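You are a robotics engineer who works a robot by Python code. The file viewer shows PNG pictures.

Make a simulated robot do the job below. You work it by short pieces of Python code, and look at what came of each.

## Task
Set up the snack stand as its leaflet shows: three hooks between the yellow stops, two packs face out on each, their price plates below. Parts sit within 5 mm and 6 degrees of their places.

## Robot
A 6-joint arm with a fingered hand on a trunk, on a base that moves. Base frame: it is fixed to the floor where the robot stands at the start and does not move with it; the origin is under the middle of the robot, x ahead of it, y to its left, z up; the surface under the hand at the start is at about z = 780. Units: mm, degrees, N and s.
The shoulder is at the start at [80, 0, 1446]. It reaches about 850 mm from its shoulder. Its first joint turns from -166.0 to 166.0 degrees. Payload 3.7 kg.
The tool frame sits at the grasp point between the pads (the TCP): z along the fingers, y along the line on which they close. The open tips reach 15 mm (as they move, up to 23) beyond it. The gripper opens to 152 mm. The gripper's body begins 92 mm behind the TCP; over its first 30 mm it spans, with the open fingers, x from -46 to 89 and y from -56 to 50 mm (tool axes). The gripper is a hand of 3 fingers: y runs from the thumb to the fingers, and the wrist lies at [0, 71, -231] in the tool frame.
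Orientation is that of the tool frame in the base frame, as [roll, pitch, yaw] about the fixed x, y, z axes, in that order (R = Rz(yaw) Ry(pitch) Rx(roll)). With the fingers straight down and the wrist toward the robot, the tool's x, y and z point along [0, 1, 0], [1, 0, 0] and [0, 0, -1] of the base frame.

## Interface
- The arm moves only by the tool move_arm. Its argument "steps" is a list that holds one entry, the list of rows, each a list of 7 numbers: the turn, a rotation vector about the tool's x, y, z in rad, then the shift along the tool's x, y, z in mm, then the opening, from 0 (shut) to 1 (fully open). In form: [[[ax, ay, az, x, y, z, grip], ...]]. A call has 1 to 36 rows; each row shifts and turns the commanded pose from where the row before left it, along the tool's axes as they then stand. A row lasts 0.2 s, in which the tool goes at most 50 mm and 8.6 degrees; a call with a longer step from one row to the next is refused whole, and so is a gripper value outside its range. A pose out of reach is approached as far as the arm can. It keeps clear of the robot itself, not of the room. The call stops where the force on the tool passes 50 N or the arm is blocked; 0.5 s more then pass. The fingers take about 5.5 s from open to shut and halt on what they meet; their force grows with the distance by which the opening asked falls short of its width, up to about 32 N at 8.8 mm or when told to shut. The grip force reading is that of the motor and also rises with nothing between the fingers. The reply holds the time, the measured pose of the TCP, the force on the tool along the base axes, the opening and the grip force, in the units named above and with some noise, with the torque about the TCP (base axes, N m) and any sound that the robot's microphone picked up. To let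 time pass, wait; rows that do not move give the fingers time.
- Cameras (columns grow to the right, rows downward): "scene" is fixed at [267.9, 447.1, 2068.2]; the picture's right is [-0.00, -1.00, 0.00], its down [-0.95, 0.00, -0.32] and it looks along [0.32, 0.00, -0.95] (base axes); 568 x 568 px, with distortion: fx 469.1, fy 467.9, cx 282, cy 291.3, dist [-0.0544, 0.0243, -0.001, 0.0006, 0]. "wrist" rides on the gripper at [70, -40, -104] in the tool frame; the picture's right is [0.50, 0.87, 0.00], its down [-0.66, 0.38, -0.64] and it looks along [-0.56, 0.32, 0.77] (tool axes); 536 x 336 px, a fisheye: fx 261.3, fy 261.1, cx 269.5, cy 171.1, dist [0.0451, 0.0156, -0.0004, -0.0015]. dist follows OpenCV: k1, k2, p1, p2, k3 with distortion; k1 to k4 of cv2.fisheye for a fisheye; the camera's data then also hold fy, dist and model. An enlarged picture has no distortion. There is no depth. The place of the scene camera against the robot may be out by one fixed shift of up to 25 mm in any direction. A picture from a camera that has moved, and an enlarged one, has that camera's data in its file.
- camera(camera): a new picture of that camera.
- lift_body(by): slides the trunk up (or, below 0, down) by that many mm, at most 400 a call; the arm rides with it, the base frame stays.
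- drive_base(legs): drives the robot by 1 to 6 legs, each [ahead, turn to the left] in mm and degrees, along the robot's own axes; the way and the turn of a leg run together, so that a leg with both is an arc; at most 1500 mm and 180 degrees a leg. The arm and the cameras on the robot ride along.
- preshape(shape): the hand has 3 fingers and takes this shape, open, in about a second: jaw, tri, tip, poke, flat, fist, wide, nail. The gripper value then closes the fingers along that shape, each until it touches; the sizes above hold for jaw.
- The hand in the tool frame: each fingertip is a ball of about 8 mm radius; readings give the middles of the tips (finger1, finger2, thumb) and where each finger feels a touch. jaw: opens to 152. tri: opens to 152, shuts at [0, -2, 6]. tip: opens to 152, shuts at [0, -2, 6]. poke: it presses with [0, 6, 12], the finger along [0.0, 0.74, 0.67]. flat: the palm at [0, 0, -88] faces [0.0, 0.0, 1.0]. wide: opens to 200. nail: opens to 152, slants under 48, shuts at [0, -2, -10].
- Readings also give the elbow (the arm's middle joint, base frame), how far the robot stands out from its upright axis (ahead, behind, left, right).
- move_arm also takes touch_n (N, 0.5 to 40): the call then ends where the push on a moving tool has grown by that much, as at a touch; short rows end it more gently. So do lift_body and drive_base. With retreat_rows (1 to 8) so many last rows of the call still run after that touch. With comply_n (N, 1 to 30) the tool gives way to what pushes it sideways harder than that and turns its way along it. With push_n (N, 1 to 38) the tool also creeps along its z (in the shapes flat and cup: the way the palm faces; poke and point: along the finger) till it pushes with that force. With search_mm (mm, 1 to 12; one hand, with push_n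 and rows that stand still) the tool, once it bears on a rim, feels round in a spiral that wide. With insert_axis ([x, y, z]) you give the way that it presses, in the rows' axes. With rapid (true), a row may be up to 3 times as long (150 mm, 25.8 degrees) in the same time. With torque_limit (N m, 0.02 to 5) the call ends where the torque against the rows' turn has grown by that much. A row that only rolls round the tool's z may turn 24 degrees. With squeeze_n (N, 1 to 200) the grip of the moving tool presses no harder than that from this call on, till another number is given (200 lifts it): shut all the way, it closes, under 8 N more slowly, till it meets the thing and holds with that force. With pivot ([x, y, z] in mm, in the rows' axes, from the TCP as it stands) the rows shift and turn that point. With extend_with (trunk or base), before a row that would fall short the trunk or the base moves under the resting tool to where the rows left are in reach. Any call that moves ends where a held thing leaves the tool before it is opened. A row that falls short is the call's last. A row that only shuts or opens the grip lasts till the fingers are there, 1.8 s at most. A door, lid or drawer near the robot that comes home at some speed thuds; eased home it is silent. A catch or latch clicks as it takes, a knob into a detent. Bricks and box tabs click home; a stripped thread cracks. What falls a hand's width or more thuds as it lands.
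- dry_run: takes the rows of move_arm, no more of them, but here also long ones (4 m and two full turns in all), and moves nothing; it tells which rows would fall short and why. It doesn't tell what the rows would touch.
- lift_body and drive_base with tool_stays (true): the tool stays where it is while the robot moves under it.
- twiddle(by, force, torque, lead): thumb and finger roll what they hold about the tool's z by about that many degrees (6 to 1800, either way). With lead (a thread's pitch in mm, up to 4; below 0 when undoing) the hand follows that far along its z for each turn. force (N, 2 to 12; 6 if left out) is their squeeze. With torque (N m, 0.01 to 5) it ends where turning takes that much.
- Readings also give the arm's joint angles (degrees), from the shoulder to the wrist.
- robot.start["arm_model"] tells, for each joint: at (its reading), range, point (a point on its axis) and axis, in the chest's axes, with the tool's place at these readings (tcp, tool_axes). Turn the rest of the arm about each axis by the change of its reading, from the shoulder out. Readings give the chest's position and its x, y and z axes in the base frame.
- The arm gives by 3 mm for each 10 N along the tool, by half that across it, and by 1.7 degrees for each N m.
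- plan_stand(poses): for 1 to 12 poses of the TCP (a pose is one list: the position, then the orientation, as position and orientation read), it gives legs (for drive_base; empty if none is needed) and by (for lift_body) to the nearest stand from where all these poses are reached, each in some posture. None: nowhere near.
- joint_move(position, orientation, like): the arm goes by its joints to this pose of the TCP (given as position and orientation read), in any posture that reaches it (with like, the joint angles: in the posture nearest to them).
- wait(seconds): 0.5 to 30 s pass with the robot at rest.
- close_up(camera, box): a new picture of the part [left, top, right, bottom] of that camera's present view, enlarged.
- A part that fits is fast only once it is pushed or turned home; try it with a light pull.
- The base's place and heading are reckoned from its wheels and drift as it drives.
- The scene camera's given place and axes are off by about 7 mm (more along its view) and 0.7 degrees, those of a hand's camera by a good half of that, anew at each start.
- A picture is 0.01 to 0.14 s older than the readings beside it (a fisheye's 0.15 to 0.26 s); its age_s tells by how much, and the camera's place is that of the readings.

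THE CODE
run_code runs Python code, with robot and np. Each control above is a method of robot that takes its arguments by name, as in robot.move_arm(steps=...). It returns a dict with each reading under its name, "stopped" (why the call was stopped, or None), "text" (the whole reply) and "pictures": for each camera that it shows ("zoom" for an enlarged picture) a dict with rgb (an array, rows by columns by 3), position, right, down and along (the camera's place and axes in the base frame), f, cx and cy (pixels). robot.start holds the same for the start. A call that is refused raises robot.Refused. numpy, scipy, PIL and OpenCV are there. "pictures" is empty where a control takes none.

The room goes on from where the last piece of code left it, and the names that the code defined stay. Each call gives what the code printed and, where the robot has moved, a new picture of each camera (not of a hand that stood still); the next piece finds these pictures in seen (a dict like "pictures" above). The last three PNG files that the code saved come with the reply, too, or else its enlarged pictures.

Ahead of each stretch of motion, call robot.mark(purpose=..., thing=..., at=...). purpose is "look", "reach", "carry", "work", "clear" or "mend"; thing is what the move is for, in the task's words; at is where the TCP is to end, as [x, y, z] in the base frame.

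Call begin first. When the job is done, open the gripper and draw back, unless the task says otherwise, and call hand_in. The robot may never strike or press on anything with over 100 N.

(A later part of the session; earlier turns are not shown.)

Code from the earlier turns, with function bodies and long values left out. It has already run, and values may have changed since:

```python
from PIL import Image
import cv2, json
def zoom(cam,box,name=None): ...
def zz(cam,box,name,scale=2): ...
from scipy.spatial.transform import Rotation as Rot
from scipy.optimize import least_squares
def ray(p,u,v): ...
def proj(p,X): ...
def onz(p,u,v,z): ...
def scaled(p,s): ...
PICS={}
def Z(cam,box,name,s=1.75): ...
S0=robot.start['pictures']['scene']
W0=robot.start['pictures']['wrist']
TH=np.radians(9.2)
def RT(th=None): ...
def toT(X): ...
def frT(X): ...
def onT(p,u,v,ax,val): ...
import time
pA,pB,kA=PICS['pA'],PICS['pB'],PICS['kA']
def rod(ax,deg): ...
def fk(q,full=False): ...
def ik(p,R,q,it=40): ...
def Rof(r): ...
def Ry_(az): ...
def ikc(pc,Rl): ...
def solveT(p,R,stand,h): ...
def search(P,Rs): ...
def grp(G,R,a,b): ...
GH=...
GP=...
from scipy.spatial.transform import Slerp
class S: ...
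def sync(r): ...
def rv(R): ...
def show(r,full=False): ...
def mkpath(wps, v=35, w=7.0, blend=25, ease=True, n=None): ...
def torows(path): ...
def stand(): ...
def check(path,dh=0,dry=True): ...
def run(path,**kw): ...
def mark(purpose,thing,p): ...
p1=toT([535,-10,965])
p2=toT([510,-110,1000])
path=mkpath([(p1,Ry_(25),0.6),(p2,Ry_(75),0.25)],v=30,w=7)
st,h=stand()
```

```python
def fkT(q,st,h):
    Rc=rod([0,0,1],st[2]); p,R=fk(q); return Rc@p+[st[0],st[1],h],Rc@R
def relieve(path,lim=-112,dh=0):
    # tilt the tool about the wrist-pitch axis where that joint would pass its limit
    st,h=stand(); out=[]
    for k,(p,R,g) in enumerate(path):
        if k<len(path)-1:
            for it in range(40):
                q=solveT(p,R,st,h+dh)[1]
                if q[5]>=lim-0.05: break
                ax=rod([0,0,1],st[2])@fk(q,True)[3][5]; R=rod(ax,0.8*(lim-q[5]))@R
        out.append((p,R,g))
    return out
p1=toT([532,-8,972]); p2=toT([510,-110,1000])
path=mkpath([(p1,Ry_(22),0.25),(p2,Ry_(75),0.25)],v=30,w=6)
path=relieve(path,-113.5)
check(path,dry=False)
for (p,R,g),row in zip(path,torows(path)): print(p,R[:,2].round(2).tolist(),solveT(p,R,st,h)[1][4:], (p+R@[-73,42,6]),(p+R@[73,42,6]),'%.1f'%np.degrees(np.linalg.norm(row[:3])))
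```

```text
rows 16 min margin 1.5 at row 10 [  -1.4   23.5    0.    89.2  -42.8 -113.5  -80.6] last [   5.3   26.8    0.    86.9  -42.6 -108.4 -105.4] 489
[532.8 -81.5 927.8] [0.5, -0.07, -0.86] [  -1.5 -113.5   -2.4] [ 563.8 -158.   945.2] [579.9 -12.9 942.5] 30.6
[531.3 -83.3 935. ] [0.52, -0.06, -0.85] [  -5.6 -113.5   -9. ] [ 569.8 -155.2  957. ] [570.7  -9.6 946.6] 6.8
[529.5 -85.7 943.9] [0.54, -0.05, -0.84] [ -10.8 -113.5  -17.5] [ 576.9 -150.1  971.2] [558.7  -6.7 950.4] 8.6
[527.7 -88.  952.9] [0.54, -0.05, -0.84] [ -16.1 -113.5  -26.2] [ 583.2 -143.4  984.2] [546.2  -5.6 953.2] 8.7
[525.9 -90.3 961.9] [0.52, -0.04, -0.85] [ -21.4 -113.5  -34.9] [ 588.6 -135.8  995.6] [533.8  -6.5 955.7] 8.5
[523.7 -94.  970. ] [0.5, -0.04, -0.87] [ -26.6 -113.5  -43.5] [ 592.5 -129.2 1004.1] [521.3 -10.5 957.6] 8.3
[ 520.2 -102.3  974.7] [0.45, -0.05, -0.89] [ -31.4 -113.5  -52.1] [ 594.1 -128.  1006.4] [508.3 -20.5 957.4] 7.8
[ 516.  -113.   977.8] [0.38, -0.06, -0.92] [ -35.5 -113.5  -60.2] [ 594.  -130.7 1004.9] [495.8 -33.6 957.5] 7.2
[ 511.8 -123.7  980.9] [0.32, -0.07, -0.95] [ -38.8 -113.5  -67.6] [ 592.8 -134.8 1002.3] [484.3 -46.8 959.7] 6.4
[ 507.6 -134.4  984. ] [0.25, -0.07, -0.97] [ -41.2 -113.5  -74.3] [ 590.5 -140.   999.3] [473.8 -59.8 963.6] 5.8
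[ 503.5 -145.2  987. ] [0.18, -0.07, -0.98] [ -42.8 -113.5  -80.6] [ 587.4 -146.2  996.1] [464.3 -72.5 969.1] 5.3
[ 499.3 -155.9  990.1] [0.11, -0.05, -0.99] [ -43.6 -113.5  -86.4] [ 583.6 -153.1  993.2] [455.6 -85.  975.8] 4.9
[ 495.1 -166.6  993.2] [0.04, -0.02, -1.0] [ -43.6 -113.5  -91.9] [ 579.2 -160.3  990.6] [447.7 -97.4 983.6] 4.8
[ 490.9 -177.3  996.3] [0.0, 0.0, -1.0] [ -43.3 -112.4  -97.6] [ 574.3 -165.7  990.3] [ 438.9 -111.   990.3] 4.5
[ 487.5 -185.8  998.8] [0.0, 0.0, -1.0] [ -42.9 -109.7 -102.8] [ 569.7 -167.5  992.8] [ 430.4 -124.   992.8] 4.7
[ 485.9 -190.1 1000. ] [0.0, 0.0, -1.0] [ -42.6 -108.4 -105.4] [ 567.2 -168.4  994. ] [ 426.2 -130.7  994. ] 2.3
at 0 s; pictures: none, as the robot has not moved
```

```python
def jpath(p,R,g,n,dh=0,shape=None):
    st,h=stand(); qa=solveT(S.cp,S.cR,st,h)[1]; qb=solveT(p,R,st,h+dh)[1]
    wt=np.ones(n); wt[0]=wt[-1]=.4; wt[1]=wt[-2]=.8; ss=np.cumsum(wt)/wt.sum(); out=[]
    for s in ss:
        q=qa+(qb-qa)*(s if shape is None else shape(s)); pp,RR=fkT(q,st,h); out.append((pp,RR,g))
    out[-1]=(np.array(p,float),R,g); return out
path=jpath(p2,Ry_(75),0.25,15)
check(path,dry=False)
for (p,R,g),row in zip(path,torows(path)): print(p,R[:,2].round(2).tolist(), (p+R@[-73,42,6]),(p+R@[73,42,6]),'%.1f %.1f'%(np.degrees(np.linalg.norm(row[:3])),np.linalg.norm(row[3:6])))
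kk=PICS['hand0']; print(onT(kk,224,155,2,932),onT(kk,624,92,2,932))
def tri(*obs):
    A=np.zeros((3,3)); b=np.zeros(3); L=[ray(*o) for o in obs]
    for o,d in L: M=np.eye(3)-np.outer(d,d); A+=M; b+=M@o
    X=np.linalg.solve(A,b); return toT(X),[round(float(np.linalg.norm(np.cross(X-o,d))),1) for o,d in L]
w0=PICS['w0']; print(tri((kk,224,155),(w0,932,431)),tri((kk,624,92),(w0,559,691)), onT(w0,487,742,2,932),onT(w0,362,828,2,932))
```

```text
rows 15 min margin 1.0 at row 0 [  -0.4   50.5    0.    24.9   -0.9 -114.    -2.5] last [   5.3   26.8    0.    86.9  -42.6 -108.4 -105.4] 489
[538.2 -82.8 923.9] [0.02, 0.01, -1.0] [ 571.8 -160.1  918.1] [588.3 -15.  919.8] 3.0 5.3
[546.7 -87.5 924.3] [0.07, 0.03, -1.0] [ 587.6 -161.2  918.9] [590.5 -15.3 923.4] 6.0 9.7
[555.1 -93.4 925.9] [0.11, 0.06, -0.99] [ 604.5 -161.7  921.8] [590.1 -16.6 928.2] 7.4 10.4
[561.  -99.4 928.8] [0.15, 0.08, -0.99] [ 618.3 -161.4  926.4] [586.5 -19.  933.1] 7.2 8.9
[ 564.3 -105.7  932.7] [0.17, 0.1, -0.98] [ 628.6 -160.4  932.2] [580.  -22.9 937.8] 7.1 8.1
[ 565.1 -112.4  937.3] [0.18, 0.12, -0.98] [ 635.3 -159.2  938.8] [570.7 -28.3 942.3] 6.9 8.2
[ 563.3 -119.6  942.6] [0.19, 0.13, -0.97] [ 638.5 -157.9  945.9] [559.1 -35.4 946.8] 6.8 9.1
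[ 559.2 -127.4  948.6] [0.18, 0.13, -0.97] [ 638.3 -156.8  953. ] [545.4 -44.2 951.3] 6.6 10.6
[ 552.8 -135.9  955.1] [0.17, 0.13, -0.98] [ 634.6 -156.3  960.1] [529.8 -54.7 956. ] 6.5 12.5
[ 544.1 -145.1  962.1] [0.15, 0.12, -0.98] [ 627.7 -156.4  967. ] [512.6 -66.8 961.1] 6.4 14.5
[ 533.4 -155.   969.9] [0.12, 0.11, -0.99] [ 617.7 -157.5  973.7] [493.9 -80.4 967. ] 6.2 16.5
[ 520.6 -165.4  978.3] [0.09, 0.08, -0.99] [ 604.8 -159.6  980.1] [473.9 -95.2 973.9] 6.1 18.6
[ 505.8 -176.3  987.6] [0.05, 0.05, -1.0] [ 589.1 -162.8  986.3] [ 452.7 -110.9  982.1] 6.0 20.6
[ 492.6 -185.3  995.7] [0.02, 0.02, -1.0] [ 574.7 -166.2  991.4] [ 435.  -123.8  989.8] 4.7 17.9
[ 485.9 -190.1 1000. ] [0.0, 0.0, -1.0] [ 567.2 -168.4  994. ] [ 426.2 -130.7  994. ] 2.3 9.3
[622.6 -17.8 932. ] [ 622.6 -114.8  932. ]
(array([616.8, -11.3, 957.7]), [2.8, 2.8]) (array([ 614.5, -103.4,  960.6]), [1.7, 1.7]) [ 661.9 -196.3  932. ] [ 661.  -326.5  932. ]
at 0 s; pictures: none, as the robot has not moved
```

```python
p2=toT([520,-115,1015])
path=mkpath([(p2,Ry_(75),0.25)],v=30,w=7)
new=[]
for p,R,g in path:
    p=p.copy()
    while solveT(p,R,st,h)[1][5]<-114.6 and p[2]>900: p[2]-=0.5
    new.append((p,R,g))
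path=new
for k,((p,R,g),row) in enumerate(zip(path,torows(path))):
    rr=84-2.7*max(k-1,0); print(p,solveT(p,R,st,h)[1][5:6], (p+R@[-.866*rr,.5*rr,6]))
check(path,dry=False)
```

```text
[532.2 -84.3 923.6] [-114.5] [ 565.9 -161.3  917.8]
[529.8 -91.8 921. ] [-114.3] [ 570.5 -165.2  915.1]
[ 526.6 -101.1  918.3] [-114.6] [ 574.2 -167.1  912.4]
[ 523.5 -110.5  915.6] [-114.5] [ 576.7 -168.4  909.7]
[ 520.4 -119.9  914.5] [-114.5] [ 578.  -169.3  908.5]
[ 517.3 -129.2  915.8] [-114.5] [ 578.1 -170.   909.8]
[ 514.2 -138.6  920.6] [-114.5] [ 577.  -170.7  914.6]
[ 511.1 -148.   929.9] [-114.6] [ 574.7 -171.4  924. ]
[ 508.  -157.3  944.2] [-114.5] [ 571.3 -172.5  938.3]
[ 504.9 -166.7  964.6] [-114.6] [ 566.8 -174.   958.6]
[ 501.8 -176.1  989.9] [-114.6] [ 561.5 -176.   983.9]
[ 498.7 -185.4 1006.2] [-112.9] [ 555.2 -178.6 1000.2]
[ 496.2 -192.9 1012.1] [-110.4] [ 549.2 -181.4 1006.1]
[ 494.9 -196.7 1015. ] [-109.2] [ 544.8 -183.3 1009. ]
rows 14 min margin 0.4 at row 10 [   3.4   31.7    0.    76.   -42.4 -114.6  -88.6] last [   5.8   29.3    0.    85.9  -42.8 -109.2 -106.8] 492
at 0 s; pictures: none, as the robot has not moved
```

```python
zs=[923.2,920.5,917.5,915,914,915,919.5,928.5,942.5,962,983,1000,1011,1015]
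path=[(np.array([p[0],p[1],z]),R,0.25) for (p,R,g),z in zip(path,zs)]
d=robot.dry_run(steps=[torows(path)]); print(d['text'])
if 'would fall short' not in d['text']:
    mark('reach','hook',(703,590,811))
    r=run(path); print(r['text'])
    Z('scene',[425,210,545,330],'kB'); Z('wrist',[100,0,436,336],'w1')
```

```text
every row is in reach
fingertips at the last pose, as now bent (base frame): [[450.0, -67.0, 1008.0], [596.0, -82.0, 1008.0], [510.0, -200.0, 1007.0]]
t 3.3 stop: None | T [ 492.4 -198.2 1014.3] err [-2.5 -1.5 -0.7] [0.36, -0.2, -0.3] F [0.1 0.5 0.2] M [0.01, -0.01, 0.01] w 38.1 gf 0.0 h 1446.1
   q [6.1, 29.1, 0.0, 86.4, -42.6, -109.2, -107.0] tips [[22.4, 13.1, 5.2], [-22.4, 13.0, 6.1], [0.1, -27.7, 5.2]] {"joints allow a turn about the tool's z of": [10.0, -70.0]}
time_s: 3.3
position: [517.8, -116.9, 1014.3]
orientation: [179.6, 0.1, 173.9]
force: [0.0, 0.5, 0.2]
wrist_torque: [0.01, -0.01, 0.01]
grip_width: 38.1
grasp_force: 0.0
shape: jaw
fingertips: [[22.4, 13.1, 5.2], [-22.4, 13.0, 6.1], [0.1, -27.7, 5.2]]
joint angles: [6.1, 29.1, 0.0, 86.4, -42.6, -109.2, -107.0]
elbow: [276.4, -21.8, 1162.5]
joints allow a turn about the tool's z of: [10.0, -70.0]
trunk travel left (down, up): [-806.0, 34.0]
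robot x, y, heading: [-0.7, 1.1, 0.1]
stands out: [585.0, 268.0, 304.0, 304.0]
chest position: [-0.2, -0.2, 1446.1]
chest axes: [[1.0, 0.0, 0.0], [0.0, 1.0, 0.0], [0.0, 0.0, 1.0]]
at 3 s; pictures: scene, wrist, kB.png, w1.png
```

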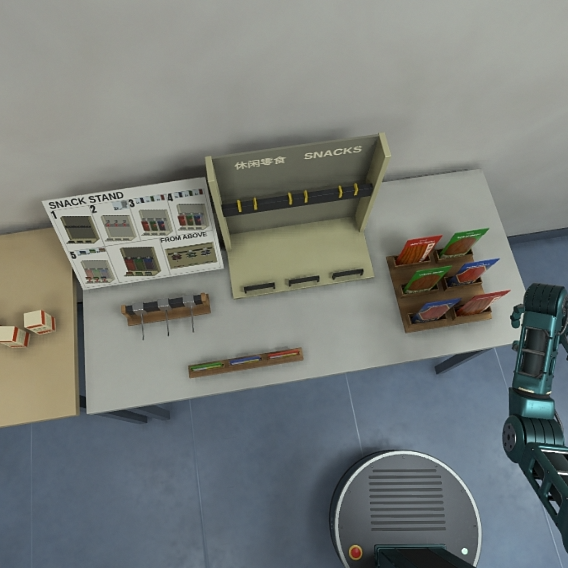

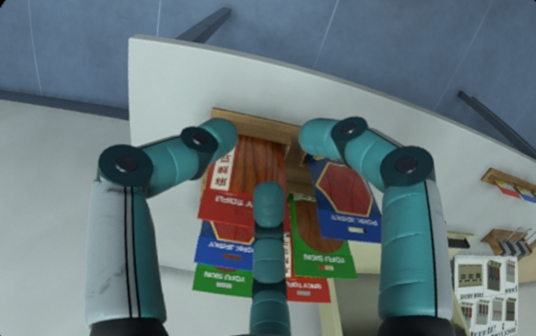

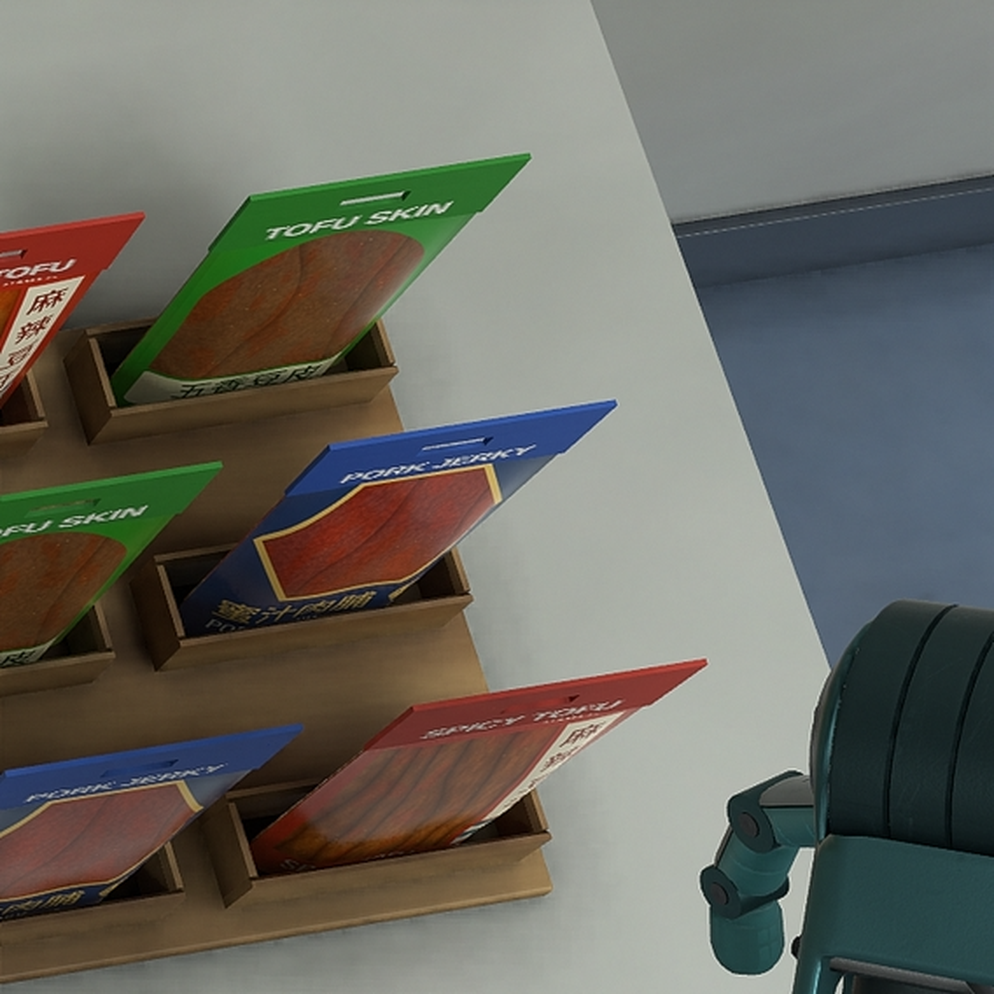

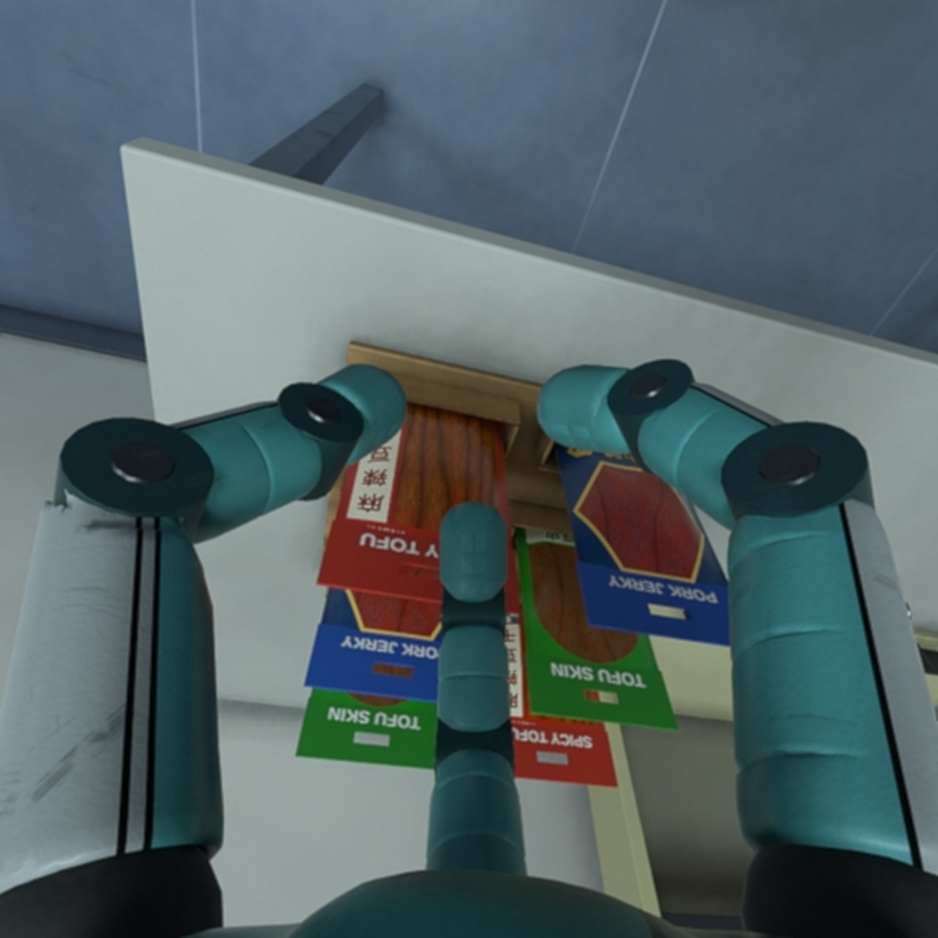

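```python
def fkread(r):
    p,R=fk(r['joint angles']); Rc=rod([0,0,1],r['robot x, y, heading'][2]); C=np.array(r['chest axes']).T
    return p,R
p,R=fk(r['joint angles']); print(p+r['chest position'],Rot.from_matrix(R).as_euler('xyz',degrees=True).round(2).tolist(),r['position'],r['orientation'])
w1=PICS['w1']; kB=PICS['kB']
print({k:(v.tolist() if hasattr(v,'tolist') else v) for k,v in w1.items() if k!='rgb'})
Rt=Rof(r); pt=np.array(r['position'])
def camM(p): return np.c_[p['right'],p['down'],p['along']]
CAM_R=Rt.T@camM(w1); CAM_P=Rt.T@(w1['position']-pt); print(CAM_R.round(4).tolist(),CAM_P.round(2).tolist())
print((Rof(robot.start).T@camM(W0)).round(4).tolist(),(Rof(robot.start).T@(W0['position']-robot.start['position'])).round(2).tolist())
def onfinger(p,u,v,az,off):
    o,d=ray(p,u,v); o=Rt.T@(o-pt); d=Rt.T@d; e=np.array([np.cos(np.radians(az)),np.sin(np.radians(az)),0]); n=np.array([-e[1],e[0],0]); n*=np.sign(n@o)
    X=o+d*(off-n@o)/(n@d); return np.array([X@e,X[2]])
print('f1 knuckle',onfinger(w1,790,464,30,11),onfinger(w1,866,470,30,11),'distal',onfinger(w1,647,387,30,9.5),onfinger(w1,692,378,30,9.5),'tip',onfinger(w1,574,403,30,0))
print('th knuckle',onfinger(w1,142,461,-90,11),onfinger(w1,61,465,-90,11),'distal',onfinger(w1,324,409,-90,9.5),onfinger(w1,279,400,-90,9.5),'tip',onfinger(w1,370,401,-90,0))
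for n,a,b in [('gBR L',(kB,248,197),None),('gBR R',(kB,531,156),(w1,297,755)),('bMR R',(kB,616,403),(w1,305,685)),('rFR R',(kB,707,662),(w1,317,582)),('bFL R',(kB,302,728),(w1,587,624)),('gML R',(kB,221,464),(w1,530,716)),('gML L',(kA,452,640),(w1,678,728)),('rBL L',(kA,344,257),(w1,617,785))]:
    if b: print(n,tri(a,b))
print('tray',tri((kB,553,888),(w1,349,349)),tri((kB,553,888),(w0,297,549)))
```

```text
[ 518.2 -117.1 1015.2] [179.73, 0.07, 174.04] [517.8, -116.9, 1014.3] [179.6, 0.1, 173.9]
{'position': [443.8, -148.9, 1118.7], 'right': [-0.4062, 0.9138, 0.005], 'down': [0.6985, 0.307, 0.6464], 'along': [0.5891, 0.2661, -0.763], 'f': 554.0500000000001, 'cx': 474.44999999999993, 'cy': 480.40000000000003, 'age_s': 0.226}
[[0.501, -0.663, -0.5562], [0.8655, 0.384, 0.3219], [0.0002, -0.6426, 0.7662]] [70.0, -38.95, -104.8]
[[0.4992, -0.6642, -0.5566], [0.8665, 0.3823, 0.3209], [-0.0004, -0.6424, 0.7664]] [67.79, -42.28, -104.02]
f1 knuckle [ 54.1 -49.6] [ 60.4 -54.7] distal [ 42.5 -18.5] [ 49.6 -21.6] tip [27.3  1.5]
th knuckle [ 53.9 -49. ] [ 60.6 -54.1] distal [ 35.2 -20.1] [ 42.7 -23.1] tip [25.9  3.3]
gBR R (array([ 792.4, -232.3,  960.5]), [2.4, 2.4])
bMR R (array([ 704.6, -232.9,  960.5]), [2.4, 2.4])
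rFR R (array([ 616.6, -233.7,  960. ]), [2.0, 2.0])
bFL R (array([ 617.7, -104.9,  957.7]), [2.8, 2.8])
gML R (array([ 705.9, -104.1,  960.3]), [3.4, 3.4])
gML L (array([705.4,  -9.6, 957.3]), [2.0, 2.0])
rBL L (array([794.1,  -9.7, 956.8]), [2.6, 2.6])
tray (array([ 588.8, -249. ,  795.8]), [4.2, 4.2]) (array([ 585.2, -242. ,  802.5]), [0.9, 0.9])
at 3 s; pictures: none, as the robot has not moved
```

```python
LOG=[]
def log(r,sid):
    w=r['pictures'].get('wrist') or robot.camera(camera='wrist')['pictures']['wrist']
    Rt=Rof(r); LOG.append((sid,{k:v for k,v in r.items() if k!='pictures'},{k:v for k,v in w.items() if k!='rgb'}))
    p,R=fk(r['joint angles']); Rc=rod([0,0,1],r['robot x, y, heading'][2]-0.1)
    print('   cam in tool',(Rt.T@(w['position']-r['position'])).round(1),'fk-read',toT(Rc@p+r['chest position']-r['position']))
log(robot.start,0); log(r,0)
mark('reach','hook',(703,590,811))
r=robot.drive_base(legs=[[432,75.1]]); show(r,True); log(r,1)
print(stand())
```

```text
cam in tool [  67.8  -42.3 -104. ] fk-read [-1.5 -1.  -0.3]
   cam in tool [  70.   -39.  -104.8] fk-read [ 0.4 -0.3  0.9]
t 7.5 stop: None | T [ 665.2  628.  1014.2] err [170.2 824.7  -0.8] [-0.0, -0.0, 76.6] F [ 0.6 -0.3  0. ] M [-0.01, -0.02, 0.01] w 38.2 gf 0.1 h 1447.0
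   q [5.9, 29.0, 0.0, 86.5, -43.0, -109.1, -107.3] tips [[22.4, 13.1, 5.2], [-22.4, 13.0, 6.1], [0.1, -27.7, 5.2]] {'cut short': 'leg 1'}
time_s: 7.5
position: [556.2, 726.3, 1014.2]
orientation: [-180.0, 0.0, -109.2]
force: [0.6, -0.2, 0.0]
wrist_torque: [-0.01, -0.02, 0.01]
grip_width: 38.2
grasp_force: 0.1
shape: jaw
fingertips: [[22.4, 13.1, 5.2], [-22.4, 13.0, 6.1], [0.1, -27.7, 5.2]]
joint angles: [5.9, 29.0, 0.0, 86.5, -43.0, -109.1, -107.3]
elbow: [401.8, 512.6, 1161.3]
trunk travel left (down, up): [-806.0, 34.0]
robot x, y, heading: [318.7, 246.6, 76.4]
stands out: [585.0, 268.0, 304.0, 304.0]
chest position: [321.1, 250.0, 1447.0]
chest axes: [[0.2337, 0.9723, -0.0002], [-0.9723, 0.2337, -0.0001], [-0.0001, 0.0002, 1.0]]
cut short: leg 1
   cam in tool [  71.6  -38.1 -104.8] fk-read [ 0.9 -1.   2. ]
((np.float64(356.93975163789514), np.float64(195.4462169003988), np.float64(67.2)), np.float64(1447.0))
at 8 s; pictures: scene, wrist
```

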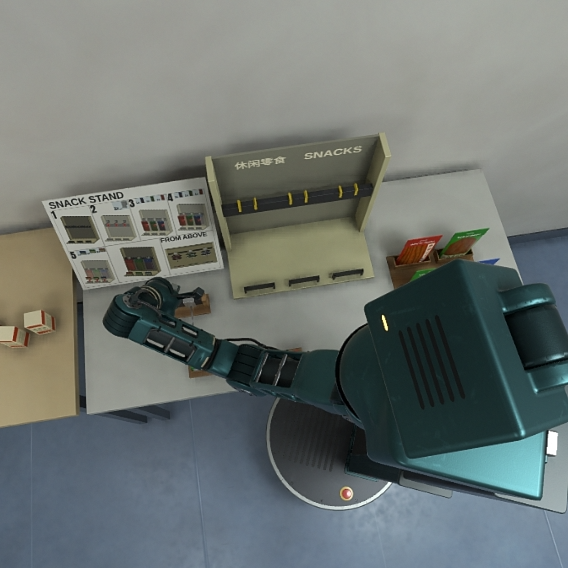

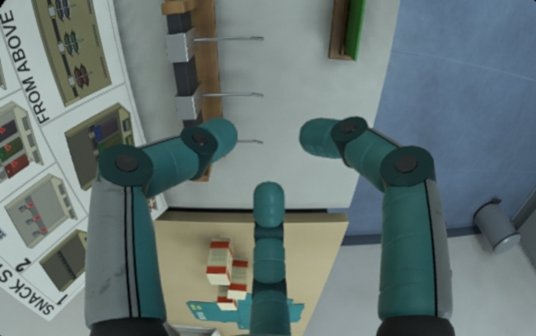

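```python
S.sid=1
for k in PICS: PICS[k]['sid']=0; PICS[k]['cam']='wrist' if k in('w0','w1') else 'scene'
PICS['w0']['li']=0; PICS['w1']['li']=1
def Z(cam,box,name,s=1.75,save=True):
    q=scaled(zoom(cam,box),s); q['cam']=cam; q['sid']=S.sid; q['li']=len(LOG)-1; PICS[name]=q
    if save: Image.fromarray(q['rgb']).save(name+'.png')
    return q
Z('wrist',[145,0,285,140],'w2'); Z('wrist',[290,0,390,100],'w2b',1.2)
print({k:(v.tolist() if hasattr(v,'tolist') else v) for k,v in r['pictures']['scene'].items() if k!='rgb'})
Z('scene',[135,265,225,355],'s2')
```

```text
Traceback (most recent call last):
  File "code21", line 10, in <module>
    print({k:(v.tolist() if hasattr(v,'tolist') else v) for k,v in r['pictures']['scene'].items() if k!='rgb'})
                                                                   ~~~~~~~~~~~~~^^^^^^^^^
KeyError: 'scene'
at 8 s; pictures: w2.png, w2b.png
```

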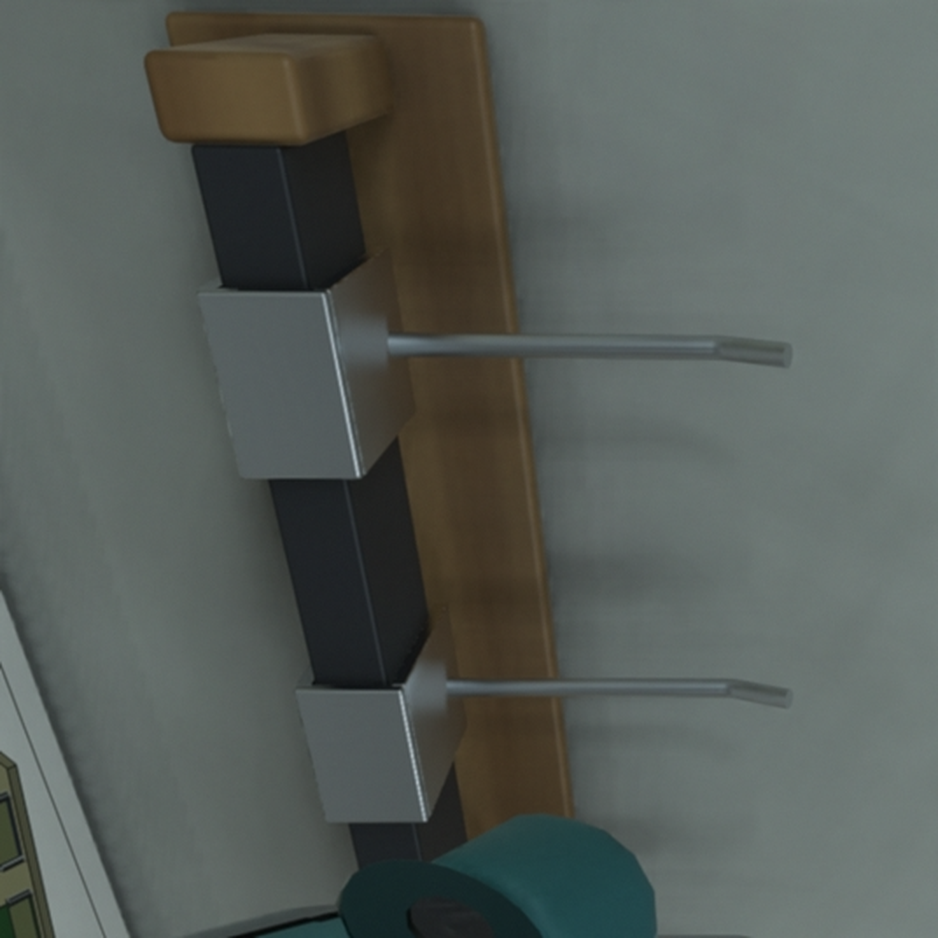

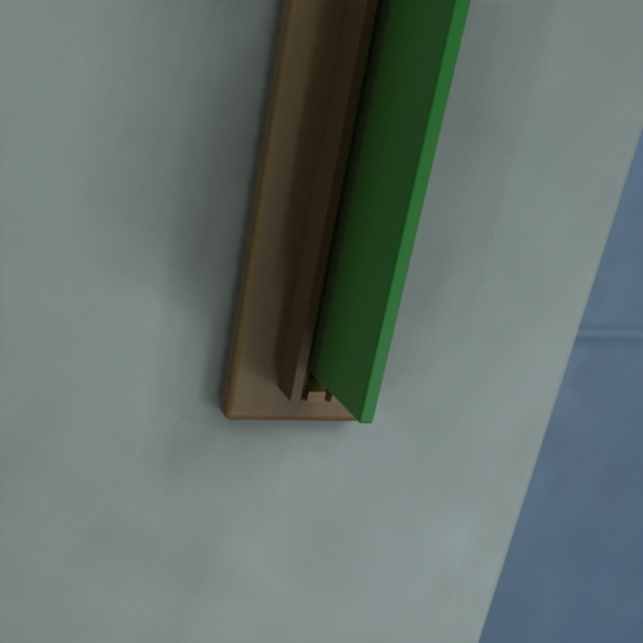

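```python
TH0=np.radians(9.2); PIV=np.array([760,400,0.])
PAR={}; PRI={}; OBS=[]; CON=[]
def par(n,v,s=50): PAR[n]=float(v); PRI[n]=(float(v),s)
for i,s in enumerate([12,12,14,.7,.7,.7]): par('sc%d'%i,0,s)
for i,s in enumerate([3,3,3,.4,.4,.4]): par('wc%d'%i,0,s)
def newstand(k,sa,sy,base=(0,0,0)):
    par('st%da'%k,base[0],sa); par('st%db'%k,base[1],sa); par('st%dy'%k,base[2],sy)
newstand(0,10,1.5); newstand(1,.01,1.5)
def stT(k,P=None):
    P=P or PAR; Rd=rod([0,0,1],P['st%dy'%k]); return Rd@RT(TH0).T, PIV-Rd@PIV+[P['st%da'%k],P['st%db'%k],0]
def rodv(v): return cv2.Rodrigues(np.radians(np.array(v,float)))[0]
CAM_R=Rot.from_matrix((CAM_R+Rof(robot.start).T@camM(W0))/2).as_matrix(); CAM_P=np.array([69.8,-40.3,-104.3])
def toolW(p,P=None):
    P=P or PAR; A,t=stT(p['sid'],P); Rt=A@camM(p)@CAM_R.T; c=A@p['position']+t; k='n%d_'%p['li']
    if k+'0' in P: c=c+[P[k+'0'],P[k+'1'],P[k+'2']]; Rt=rodv([P[k+'3'],P[k+'4'],P[k+'5']])@Rt
    return c-Rt@CAM_P,Rt
def camW(p,P=None):
    P=P or PAR
    if p['cam']=='scene':
        A,t=stT(0,P); c=A@(S0['position']+[P['sc0'],P['sc1'],P['sc2']])+t; M=A@rodv([P['sc3'],P['sc4'],P['sc5']])@camM(S0)
    else:
        pt,Rt=toolW(p,P); c=pt+Rt@(CAM_P+[P['wc0'],P['wc1'],P['wc2']]); M=Rt@rodv([P['wc3'],P['wc4'],P['wc5']])@CAM_R
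    q={k:p[k] for k in('f','fy','cx','cy','dist','model') if k in p}; q.update(position=c,right=M[:,0],down=M[:,1],along=M[:,2]); return q
def ob(pic,expr,uv,s=2.0):
    p=PICS[pic]
    if p['cam']=='wrist' and 'n%d_0'%p['li'] not in PAR:
        for i in range(6): par('n%d_%d'%(p['li'],i),0,NOI[0] if i<3 else NOI[1])
    OBS.append((pic,expr,compile(expr,'e','eval'),np.array(uv,float),s))
NOI=[0.5,0.12]
ENV={'np':np,'A':lambda *a:np.array(a,float),'rodv':rodv}
def resid(x,names,detail=False):
    P=dict(zip(names,x)); cams={}; out=[]; det=[]; env=dict(ENV); env.update(P)
    for pic,expr,code,uv,s in OBS:
        if pic not in cams: cams[pic]=(camW(PICS[pic],P),toolW(PICS[pic],P) if PICS[pic]['cam']=='wrist' else None)
        c,tw=cams[pic]
        if tw: env['TP'],env['TR']=tw
        X=np.array(eval(code,env),float)-c['position']; zc=X@c['along']
        e=np.array([X@c['right']/zc*c['f']+c['cx'],X@c['down']/zc*c['f']+c['cy']])-uv
        out+=list(e/s); det.append((pic,expr,e,s))
    out+=[eval(c,env)/s for c,s in CON]
    out+=[(P[n]-PRI[n][0])/PRI[n][1] for n in names]
    return det if detail else np.array(out)
def solve(showp=None,thr=2.5):
    names=list(PAR); res=least_squares(resid,[PAR[n] for n in names],args=(names,),loss='soft_l1',f_scale=2,max_nfev=12,x_scale='jac')
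    PAR.update(zip(names,map(float,res.x))); sd=np.sqrt(np.diag(np.linalg.inv(res.jac.T@res.jac)))
    print('cost %.1f n %d'%(res.cost,len(OBS)*2)); print(', '.join('%s=%.1f(%.1f)'%(n,PAR[n],s) if s>.3 else '%s=%.2f'%(n,PAR[n]) for n,s in zip(names,sd) if (n[0]!='n' if showp is None else n.startswith(showp))))
    for pic,expr,e,s in resid(res.x,names,True):
        if np.abs(e).max()>thr*s: print('  bad',pic,expr,e)
for n,v in dict(ha=752.3,hz=847.5,hw=14.7,hd=21.5,hr=36,hl=63,ht=77,hu=6,hh=46,hb0=590,hb1=659,hb2=728.5).items(): par(n,v)
HK=dict(FL='(ha,hb#+hw,hz)',FR='(ha,hb#-hw,hz)',BL='(ha+hd,hb#+hw,hz)',BR='(ha+hd,hb#-hw,hz)',root='(ha,hb#,hz-hr)',bend='(ha-hl,hb#,hz-hr)',tip='(ha-ht,hb#,hz-hr+hu)',DR='(ha,hb#-hw,hz-hh)',DL='(ha,hb#+hw,hz-hh)')
def obh(pic,k,s=2,**kw):
    for n,uv in kw.items(): ob(pic,HK[n].replace('#',str(k)),uv,s*(2 if n in('bend','root','DR','DL') else 1))
obh('hA',2,BL=(205,305),BR=(381,280),FR=(390,402),FL=(215,428),root=(362,475),bend=(388,834),tip=(383,906))
obh('hA',1,BL=(619,240),BR=(794,215),FR=(807,335),FL=(632,362),root=(768,411),bend=(799,769),tip=(799,839),DR=(866,413))
obh('hB',0,BL=(373,258),BR=(548,232),FR=(561,353),FL=(387,380),root=(513,430),bend=(551,788),tip=(553,859),DR=(608,435))
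obh('w2',0,BR=(198,292),FR=(329,290),BL=(240,478),FL=(362,478),root=(391,345),bend=(717,348),tip=(788,355),DR=(385,251),DL=(414,419))
obh('w2',1,BR=(296,688),FR=(402,687),BL=(327,822),FL=(427,822),root=(449,688),bend=(728,688),tip=(789,698))
# stand
for n,v in dict(sa=908.5,sb=264.5,sw=205,sp=14,sz=790,stop=1180,sback=964.5,ra=916.5,rd=14,rz=1032.5,rh=39,yp=128.5,yi=16.9,yo=22.8,yz=1012,sf=762.5).items(): par(n,v)
par('ya',1.5,1)
for pic,e,uv in [('sB','(sa,sb-sw,sz)',(614,941)),('sB','(sa,sb-sw+sp,sz)',(574,943)),('sB','(sback,sb-sw+sp,sz)',(538,795)),('sB','(sa,sb-sw,stop)',(865,253)),('sB','(sa,sb-sw+sp,stop)',(809,261)),('sB','(sback,sb-sw+sp,stop)',(757,75)),('sA','(sa,sb+sw,stop)',(108,383)),('sA','(sa,sb+sw-sp,stop)',(173,375)),('sA','(sback,sb+sw-sp,stop)',(145,148)),('sA','(sback,sb+sw-sp,sz)',(333,938)),('hold1','(sf,sb+sw,sz)',(17,647)),('hold2','(sf,sb-sw,sz)',(931,403))]: ob(pic,e,uv,3)
for pic,e,uv in [('sB','(ra+rd,sb-sw+sp,rz)',(692,501)),('sB','(ra,sb-sw+sp,rz)',(702,543)),('sB','(ra,sb-sw+sp,rz-rh)',(679,614)),('sA','(ra+rd,sb+sw-sp,rz)',(247,627)),('sA','(ra,sb+sw-sp,rz)',(253,678)),('sA','(ra,sb+sw-sp,rz-rh)',(272,756))]: ob(pic,e,uv)
def oby(pic,k,s=2,**kw):
    for n,uv in kw.items(): ob(pic,'(ra-ya,sb+(%d)*yp%s,yz)'%(k-1,dict(LO='+yo',LI='+yi',RI='-yi',RO='-yo')[n]),uv,s)
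oby('sA',2,LO=(433,701),LI=(457,698),RI=(594,678),RO=(618,675)); oby('sA',1,LO=(954,626),LI=(978,623))
oby('sB',1,RI=(90,674),RO=(111,671)); oby('sB',0,LO=(396,630),LI=(417,627),RI=(532,610),RO=(552,607))
# holders and plates
for n,v in dict(oa=772.5,ow=44.2,oz=824.6,od=8,pa=574,pt=2.7,pz=836,pw=40.5,pb0=356,pb1=460,pb2=564.5,qa=557,qd=35,qL=618.6,qR=302.6,qz=786).items(): par(n,v)
for pic,k,L,R_,TL,TR_ in [('hold1',2,(142,591),(477,539),(130,519),(470,466)),('hold1',1,(628,515),(959,464),(624,442),(961,390)),('hold2',0,(470,441),(797,390),(475,367),(807,315))]:
    b='sb+(%d)*yp'%(k-1); ob(pic,'(oa,%s+ow,sz)'%b,L); ob(pic,'(oa,%s-ow,sz)'%b,R_); ob(pic,'(oa+od,%s+ow,oz)'%b,TL); ob(pic,'(oa+od,%s-ow,oz)'%b,TR_)
ob('hold1','(oa,sb+yp-ow,oz)',(475,495)); ob('hold2','(oa,sb-yp-ow,oz)',(815,345)); ob('hold1','(oa,sb-ow,oz)',(968,420))
for pic,e,uv in [('pA','(pa+pt,pb2+pw,pz)',(84,491)),('pA','(pa,pb2+pw,pz)',(86,506)),('pA','(pa,pb2-pw,pz)',(548,429)),('pA','(pa+pt,pb2-pw,pz)',(546,415)),('pA','(pa+pt,pb1+pw,pz)',(677,393)),('pB','(pa+pt,pb1-pw,pz)',(225,519)),('pB','(pa+pt,pb0+pw,pz)',(355,496)),('pB','(pa+pt,pb0-pw,pz)',(812,423)),('w2b','(pa+pt,pb2+pw,pz)',(360,422)),('w2b','(pa,pb2+pw,pz)',(372,422)),('pA','(qa,qL,qz)',(71,657)),('pA','(qa+qd,qL,qz)',(51,465)),('pB','(qa,qR,qz)',(894,576)),('pB','(qa+qd,qR,qz)',(861,386)),('w2b','(qa+qd,qL,qz)',(226,419))]: ob(pic,e,uv)
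# packs: top edge ends, rows F/M/B, columns L/R
par('kz',959); par('kw',47)
for n,(a,b) in dict(FL=(616,-57.5),FR=(616,-187),ML=(705,-57.5),MR=(705,-187),BL=(793,-57.5),BR=(793,-187)).items(): par('ka'+n,a); par('kb'+n,b)
def obk(pic,n,L=None,R=None,s=2):
    if L: ob(pic,'(ka%s,kb%s+kw,kz)'%(n,n),L,s)
    if R: ob(pic,'(ka%s,kb%s-kw,kz)'%(n,n),R,s)
obk('kA','BL',(344,256),(775,190)); obk('kA','ML',(452,639),(893,570)); obk('hand0','FL',(225,157),(624,94))
obk('kB','BR',(248,198),(530,156)); obk('kB','MR',(329,448),(616,403)); obk('kB','FR',(412,708),(707,662))
obk('w0','FL',(932,431),(559,691)); obk('w0','FR',(487,743),(362,828))
obk('w1','BR',R=(297,755)); obk('w1','MR',R=(305,685)); obk('w1','FR',R=(317,582)); obk('w1','FL',R=(587,624)); obk('w1','ML',(678,728),(530,716)); obk('w1','BL',L=(617,785))
for e,uv in [((22.4,13.1,5.2),(574,403)),((-22.4,13.0,6.1),(473,534)),((0.1,-27.7,5.2),(370,401))]: ob('w1','TP+TR@A%s'%(e,),uv,6)
ob('w0','TP+TR@A(-72.5,42.2,6.2)',(303,634),5)
t0=time.time(); solve(); print(time.time()-t0)
```

```text
cost 158.9 n 252
sc0=0.0(5.0), sc1=0.0(4.1), sc2=0.3(7.7), sc3=0.00, sc4=-0.00, sc5=0.0(0.3), wc0=2.6(1.3), wc1=-1.6(1.2), wc2=0.5(1.6), wc3=0.4(0.3), wc4=0.52, wc5=0.11, st0a=0.0(4.8), st0b=0.1(6.1), st0y=-0.0(0.3), st1a=0.00, st1b=-0.00, st1y=-0.2(0.7), ha=752.3(3.0), hz=848.1(4.4), hw=14.65, hd=21.62, hr=36.4(0.9), hl=63.4(0.7), ht=77.3(0.7), hu=5.4(1.2), hh=44.7(1.4), hb0=590.1(4.6), hb1=659.4(4.8), hb2=728.6(5.0), sa=908.7(10.7), sb=263.8(5.3), sw=205.6(4.0), sp=13.5(0.5), sz=791.2(23.1), stop=1179.2(16.3), sback=964.8(11.7), ra=916.4(10.9), rd=14.0(0.7), rz=1033.4(18.8), rh=38.6(1.4), yp=128.3(2.5), yi=16.8(0.4), yo=22.7(0.5), yz=1012.5(19.2), sf=762.7(8.2), ya=1.6(0.8), oa=772.6(8.3), ow=44.1(0.9), oz=824.6(22.5), od=8.2(0.4), pa=573.7(2.9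), pt=2.66, pz=837.8(4.3), pw=40.5(0.3), pb0=356.4(4.6), pb1=460.4(4.5), pb2=564.5(4.6), qa=556.9(3.0), qd=35.1(0.5), qL=618.7(4.7), qR=302.6(4.7), qz=785.7(4.9), kz=957.3(1.7), kw=47.2(0.4), kaFL=615.9(3.1), kbFL=-57.1(5.7), kaFR=616.0(3.2), kbFR=-186.2(6.3), kaML=704.3(3.1), kbML=-55.5(5.7), kaMR=704.6(3.2), kbMR=-185.1(6.3), kaBL=792.4(3.3), kbBL=-54.6(5.7), kaBR=792.9(3.3), kbBR=-184.1(6.3)
  bad w2 (ha+hd,hb0+hw,hz) [ 5.5 -3.6]
  bad w2 (ha,hb0-hw,hz-hh) [10.6  6.4]
  bad w2 (ha-ht,hb1,hz-hr+hu) [2.  5.1]
  bad sB (sback,sb-sw+sp,stop) [ 7.9 -0.3]
  bad w2b (qa+qd,qL,qz) [2.6 6.3]
  bad hand0 (kaFL,kbFL+kw,kz) [ 5.3 -1.2]
  bad w1 TP+TR@A(22.4, 13.1, 5.2) [-1.1 16.1]
1.0115606784820557
at 8 s; pictures: none, as the robot has not moved
```

```python
par('tz',780,4); ob('hold2','(sf,sb-sw,tz)',(926,416),3); ob('hold1','(sf,sb+sw,tz)',(20,658),3)
CON.append((compile('qz-tz-6','c','eval'),2))
def solve(showp=None,thr=2.5,it=7):
    names=list(PAR); x=np.array([PAR[n] for n in names]); no=2*len(OBS)
    for k in range(it):
        f=resid(x,names); J=np.array([(resid(x+1e-3*e,names)-f)/1e-3 for e in np.eye(len(x))]).T
        w=np.ones(len(f)); w[:no]=1/np.sqrt(1+(f[:no]/2)**2) if k>1 else 1
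        H=J.T@(J*w[:,None]); dx=-np.linalg.solve(H,J.T@(w*f)); x=x+dx
        if k>2 and np.abs(dx).max()<0.05: break
    PAR.update(zip(names,map(float,x))); S.cov=np.linalg.inv(H); S.names=names; sd=np.sqrt(np.diag(S.cov))
    print('chi2 %.1f n %d'%((resid(x,names)**2).sum(),no)); print(', '.join('%s=%.1f(%.1f)'%(n,PAR[n],s) if s>.3 else '%s=%.2f'%(n,PAR[n]) for n,s in zip(names,sd) if (n[0]!='n' if showp is None else n.startswith(showp))))
    for pic,expr,e,s in resid(x,names,True):
        if np.abs(e).max()>thr*s: print('  bad',pic,expr,e)
t0=time.time(); solve(); print(time.time()-t0); print(toolW(PICS['w2']))
```

```text
chi2 60.0 n 256
sc0=-9.2(4.4), sc1=0.2(3.6), sc2=3.4(6.7), sc3=-0.00, sc4=-0.48, sc5=-0.0(0.3), wc0=2.0(1.1), wc1=-1.9(1.0), wc2=0.8(1.5), wc3=-0.30, wc4=0.18, wc5=-0.08, st0a=-4.9(4.2), st0b=15.3(4.6), st0y=-0.1(0.3), st1a=0.00, st1b=-0.00, st1y=-1.0(0.3), ha=749.0(1.9), hz=854.3(2.1), hw=14.66, hd=21.59, hr=35.6(0.8), hl=63.5(0.6), ht=77.2(0.6), hu=5.0(1.0), hh=43.8(1.2), hb0=604.8(1.3), hb1=674.2(1.4), hb2=743.4(1.5), sa=908.0(2.7), sb=277.8(2.5), sw=207.7(1.3), sp=14.6(0.4), sz=792.4(3.2), stop=1177.9(2.8), sback=965.0(3.0), ra=912.3(2.8), rd=14.1(0.6), rz=1038.9(2.9), rh=38.7(1.0), yp=128.8(0.8), yi=16.84, yo=22.80, yz=1019.5(2.9), sf=760.8(2.1), ya=2.4(0.7), oa=770.8(2.2), ow=44.2(0.3), oz=824.7(3.2), od=8.5(0.4), pa=570.2(1.9), pt=2.66, pz=842.8(2.0), pw=40.47, pb0=371.8(2.1), pb1=475.8(1.6), pb2=579.8(1.3), qa=553.7(2.0), qd=35.2(0.4), qL=634.2(1.3), qR=317.8(2.3), qz=790.5(2.3), kz=958.1(1.5), kw=47.51, kaFL=611.3(2.0), kbFL=-42.9(4.2), kaFR=611.4(2.1), kbFR=-173.2(4.9), kaML=700.4(2.0), kbML=-42.7(4.2), kaMR=700.4(2.1), kbMR=-172.8(4.9), kaBL=789.3(2.1), kbBL=-42.4(4.2), kaBR=789.5(2.2), kbBR=-172.5(4.9), tz=783.6(2.6)
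0.5848793983459473
(array([ 666.1,  629.1, 1014.6]), array([[-0.5, -0.9, -0. ],
       [-0.9,  0.5,  0. ],
       [ 0. ,  0. , -1. ]]))
at 8 s; pictures: none, as the robot has not moved
```

```python
def toT(X): A,t=stT(S.sid); return A@np.asarray(X,float)+t
def frT(X): A,t=stT(S.sid); return A.T@(np.asarray(X,float)-t)
def dirT(X): return stT(S.sid)[0]@np.asarray(X,float)
def yawof(R): return np.degrees(np.arctan2(R[1,1],R[0,1]))
def sync(r):
    S.r=r; S.p=toT(r['position']); S.R=dirT(Rof(r))
def stand():
    c=toT(S.r['chest position']); x=dirT(S.r['chest axes'][0]); return (c[0],c[1],np.degrees(np.arctan2(x[1],x[0]))),c[2]
def log(r):
    w=r['pictures'].get('wrist') or robot.camera(camera='wrist')['pictures']['wrist']
    Rc=camM(w)@CAM_R.T; pc=toT(w['position']-Rc@CAM_P); Rc=dirT(Rc)
    p,R=fk(r['joint angles']); C=np.array(r['chest axes']).T; pf=toT(C@p+r['chest position']); Rf=dirT(C@R)
    LOG.append((S.sid,{k:v for k,v in r.items() if k!='pictures'},{k:v for k,v in w.items() if k!='rgb'},frT(S.cp),stT(S.sid)[0].T@S.cR))
    S.mp=(S.p+pc+pf)/3; S.mR=Rot.from_matrix([S.R,Rc,Rf]).mean().as_matrix()
    print('   vs cmd: tcp',S.p-S.cp,rv(S.R@S.cR.T).round(2).tolist(),'cam',pc-S.cp,rv(Rc@S.cR.T).round(2).tolist(),'fk',pf-S.cp,rv(Rf@S.cR.T).round(2).tolist())
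def show(r,full=False):
    sync(r)
    print('t',r['time_s'],'stop:',r['stopped'],'| cmd',S.cp,'yaw %.1f'%yawof(S.cR),'F',dirT(r['force']),'M',np.round(dirT(r['wrist_torque']),2).tolist(),'w',r['grip_width'],'gf',r['grasp_force'],'h',r['chest position'][2])
    print('   q',r['joint angles'],'tips',r['fingertips'],{k:v for k,v in r.items() if k not in robot.start and not k.startswith('joints allow')})
    log(r)
    if full: print(r['text'])
_solve=solve
def solve(*a,**k):
    pb=frT(S.cp); Rb=stT(S.sid)[0].T@S.cR; _solve(*a,**k); S.cp=toT(pb); S.cR=dirT(Rb); sync(S.r)
def run(path,**kw):
    r=robot.move_arm(steps=[torows(path)],**kw)
    S.cp,S.cR,S.g=path[-1][0].copy(),path[-1][1].copy(),path[-1][2]
    show(r)
    if r['stopped']: print(r['text']); S.cp=S.mp.copy()
    return r
def ZW(X,half,name,s=1.75,cam='wrist',save=True):
    w=dict(robot.camera(camera=cam)['pictures'][cam]); w.update(cam=cam,sid=S.sid,li=len(LOG)-1); u,v=proj(camW(w),np.array(X,float))[0]
    Wd,Hd=(536,336) if cam=='wrist' else (568,568); u=int(np.clip(u,half,Wd-half)); v=int(np.clip(v,half,Hd-half))
    return Z(cam,[u-half,v-half,u+half,v+half],name,s,save)
def E(expr,pic=None):
    env=dict(ENV); env.update(PAR)
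    if pic: env['TP'],env['TR']=toolW(PICS[pic])
    return np.array(eval(expr,env),float)
def pred(pic,expr): return proj(camW(PICS[pic]),E(expr,pic if PICS[pic]['cam']=='wrist' else None))[0]
sync(r); print(yawof(S.R),yawof(toolW(PICS['w2'])[1]))
S.cp=toolW(PICS['w2'])[0]; S.cR=Ry_(yawof(toolW(PICS['w2'])[1])); log(r); LOG.pop()
S.cp=S.mp.copy(); S.cR=Ry_(yawof(S.mR))
G0=E('(ha-49,hb0-2.5,hz-hr+5.5)')
path=mkpath([(G0+[0,0,50],Ry_(150),0.17)],v=30); check(path)
mark('reach','hook',G0); r=run(path)
ZW(E('(ha-30,hb0+20,hz-hr)'),110,'w3')
```

```text
150.64523727182097 150.62637428188137
   vs cmd: tcp [ 2.8  0.5 -0.4] [-0.0, -0.0, 0.02] cam [0.  0.1 0.1] [0.04, -0.01, 0.01] fk [2.4 0.4 1.5] [-0.11, -0.09, 0.06]
rows 7 min margin 7.5 at row 0 [   6.3   28.2    0.    85.3  -42.3 -107.5 -106.1] last [ 11.3  26.3   0.   59.9 -40.  -84.  -91.4] 559
every row is in reach
fingertips at the last pose, as now bent (base frame): [[572.0, 688.0, 868.0], [587.0, 731.0, 868.0], [618.0, 695.0, 868.0]]
t 9.4 stop: None | cmd [700.  602.3 874.2] yaw 150.0 F [ 0.4  0.1 -0.7] M [0.04, -0.03, -0.05] w 25.1 gf 0.1 h 1447.0
   q [11.4, 25.9, 0.0, 61.2, -40.0, -84.7, -92.3] tips [[18.3, 10.1, 5.6], [-17.5, 9.9, 5.9], [-0.5, -21.1, 6.3]] {}
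   vs cmd: tcp [-0.6 -2.1  0.5] [-0.4, 0.11, 0.15] cam [-3.  -2.1  0.9] [-0.08, 0.09, 0.17] fk [-0.8 -3.1  2.3] [-0.25, 0.19, 0.11]
at 9 s; pictures: scene, wrist, w3.png
```

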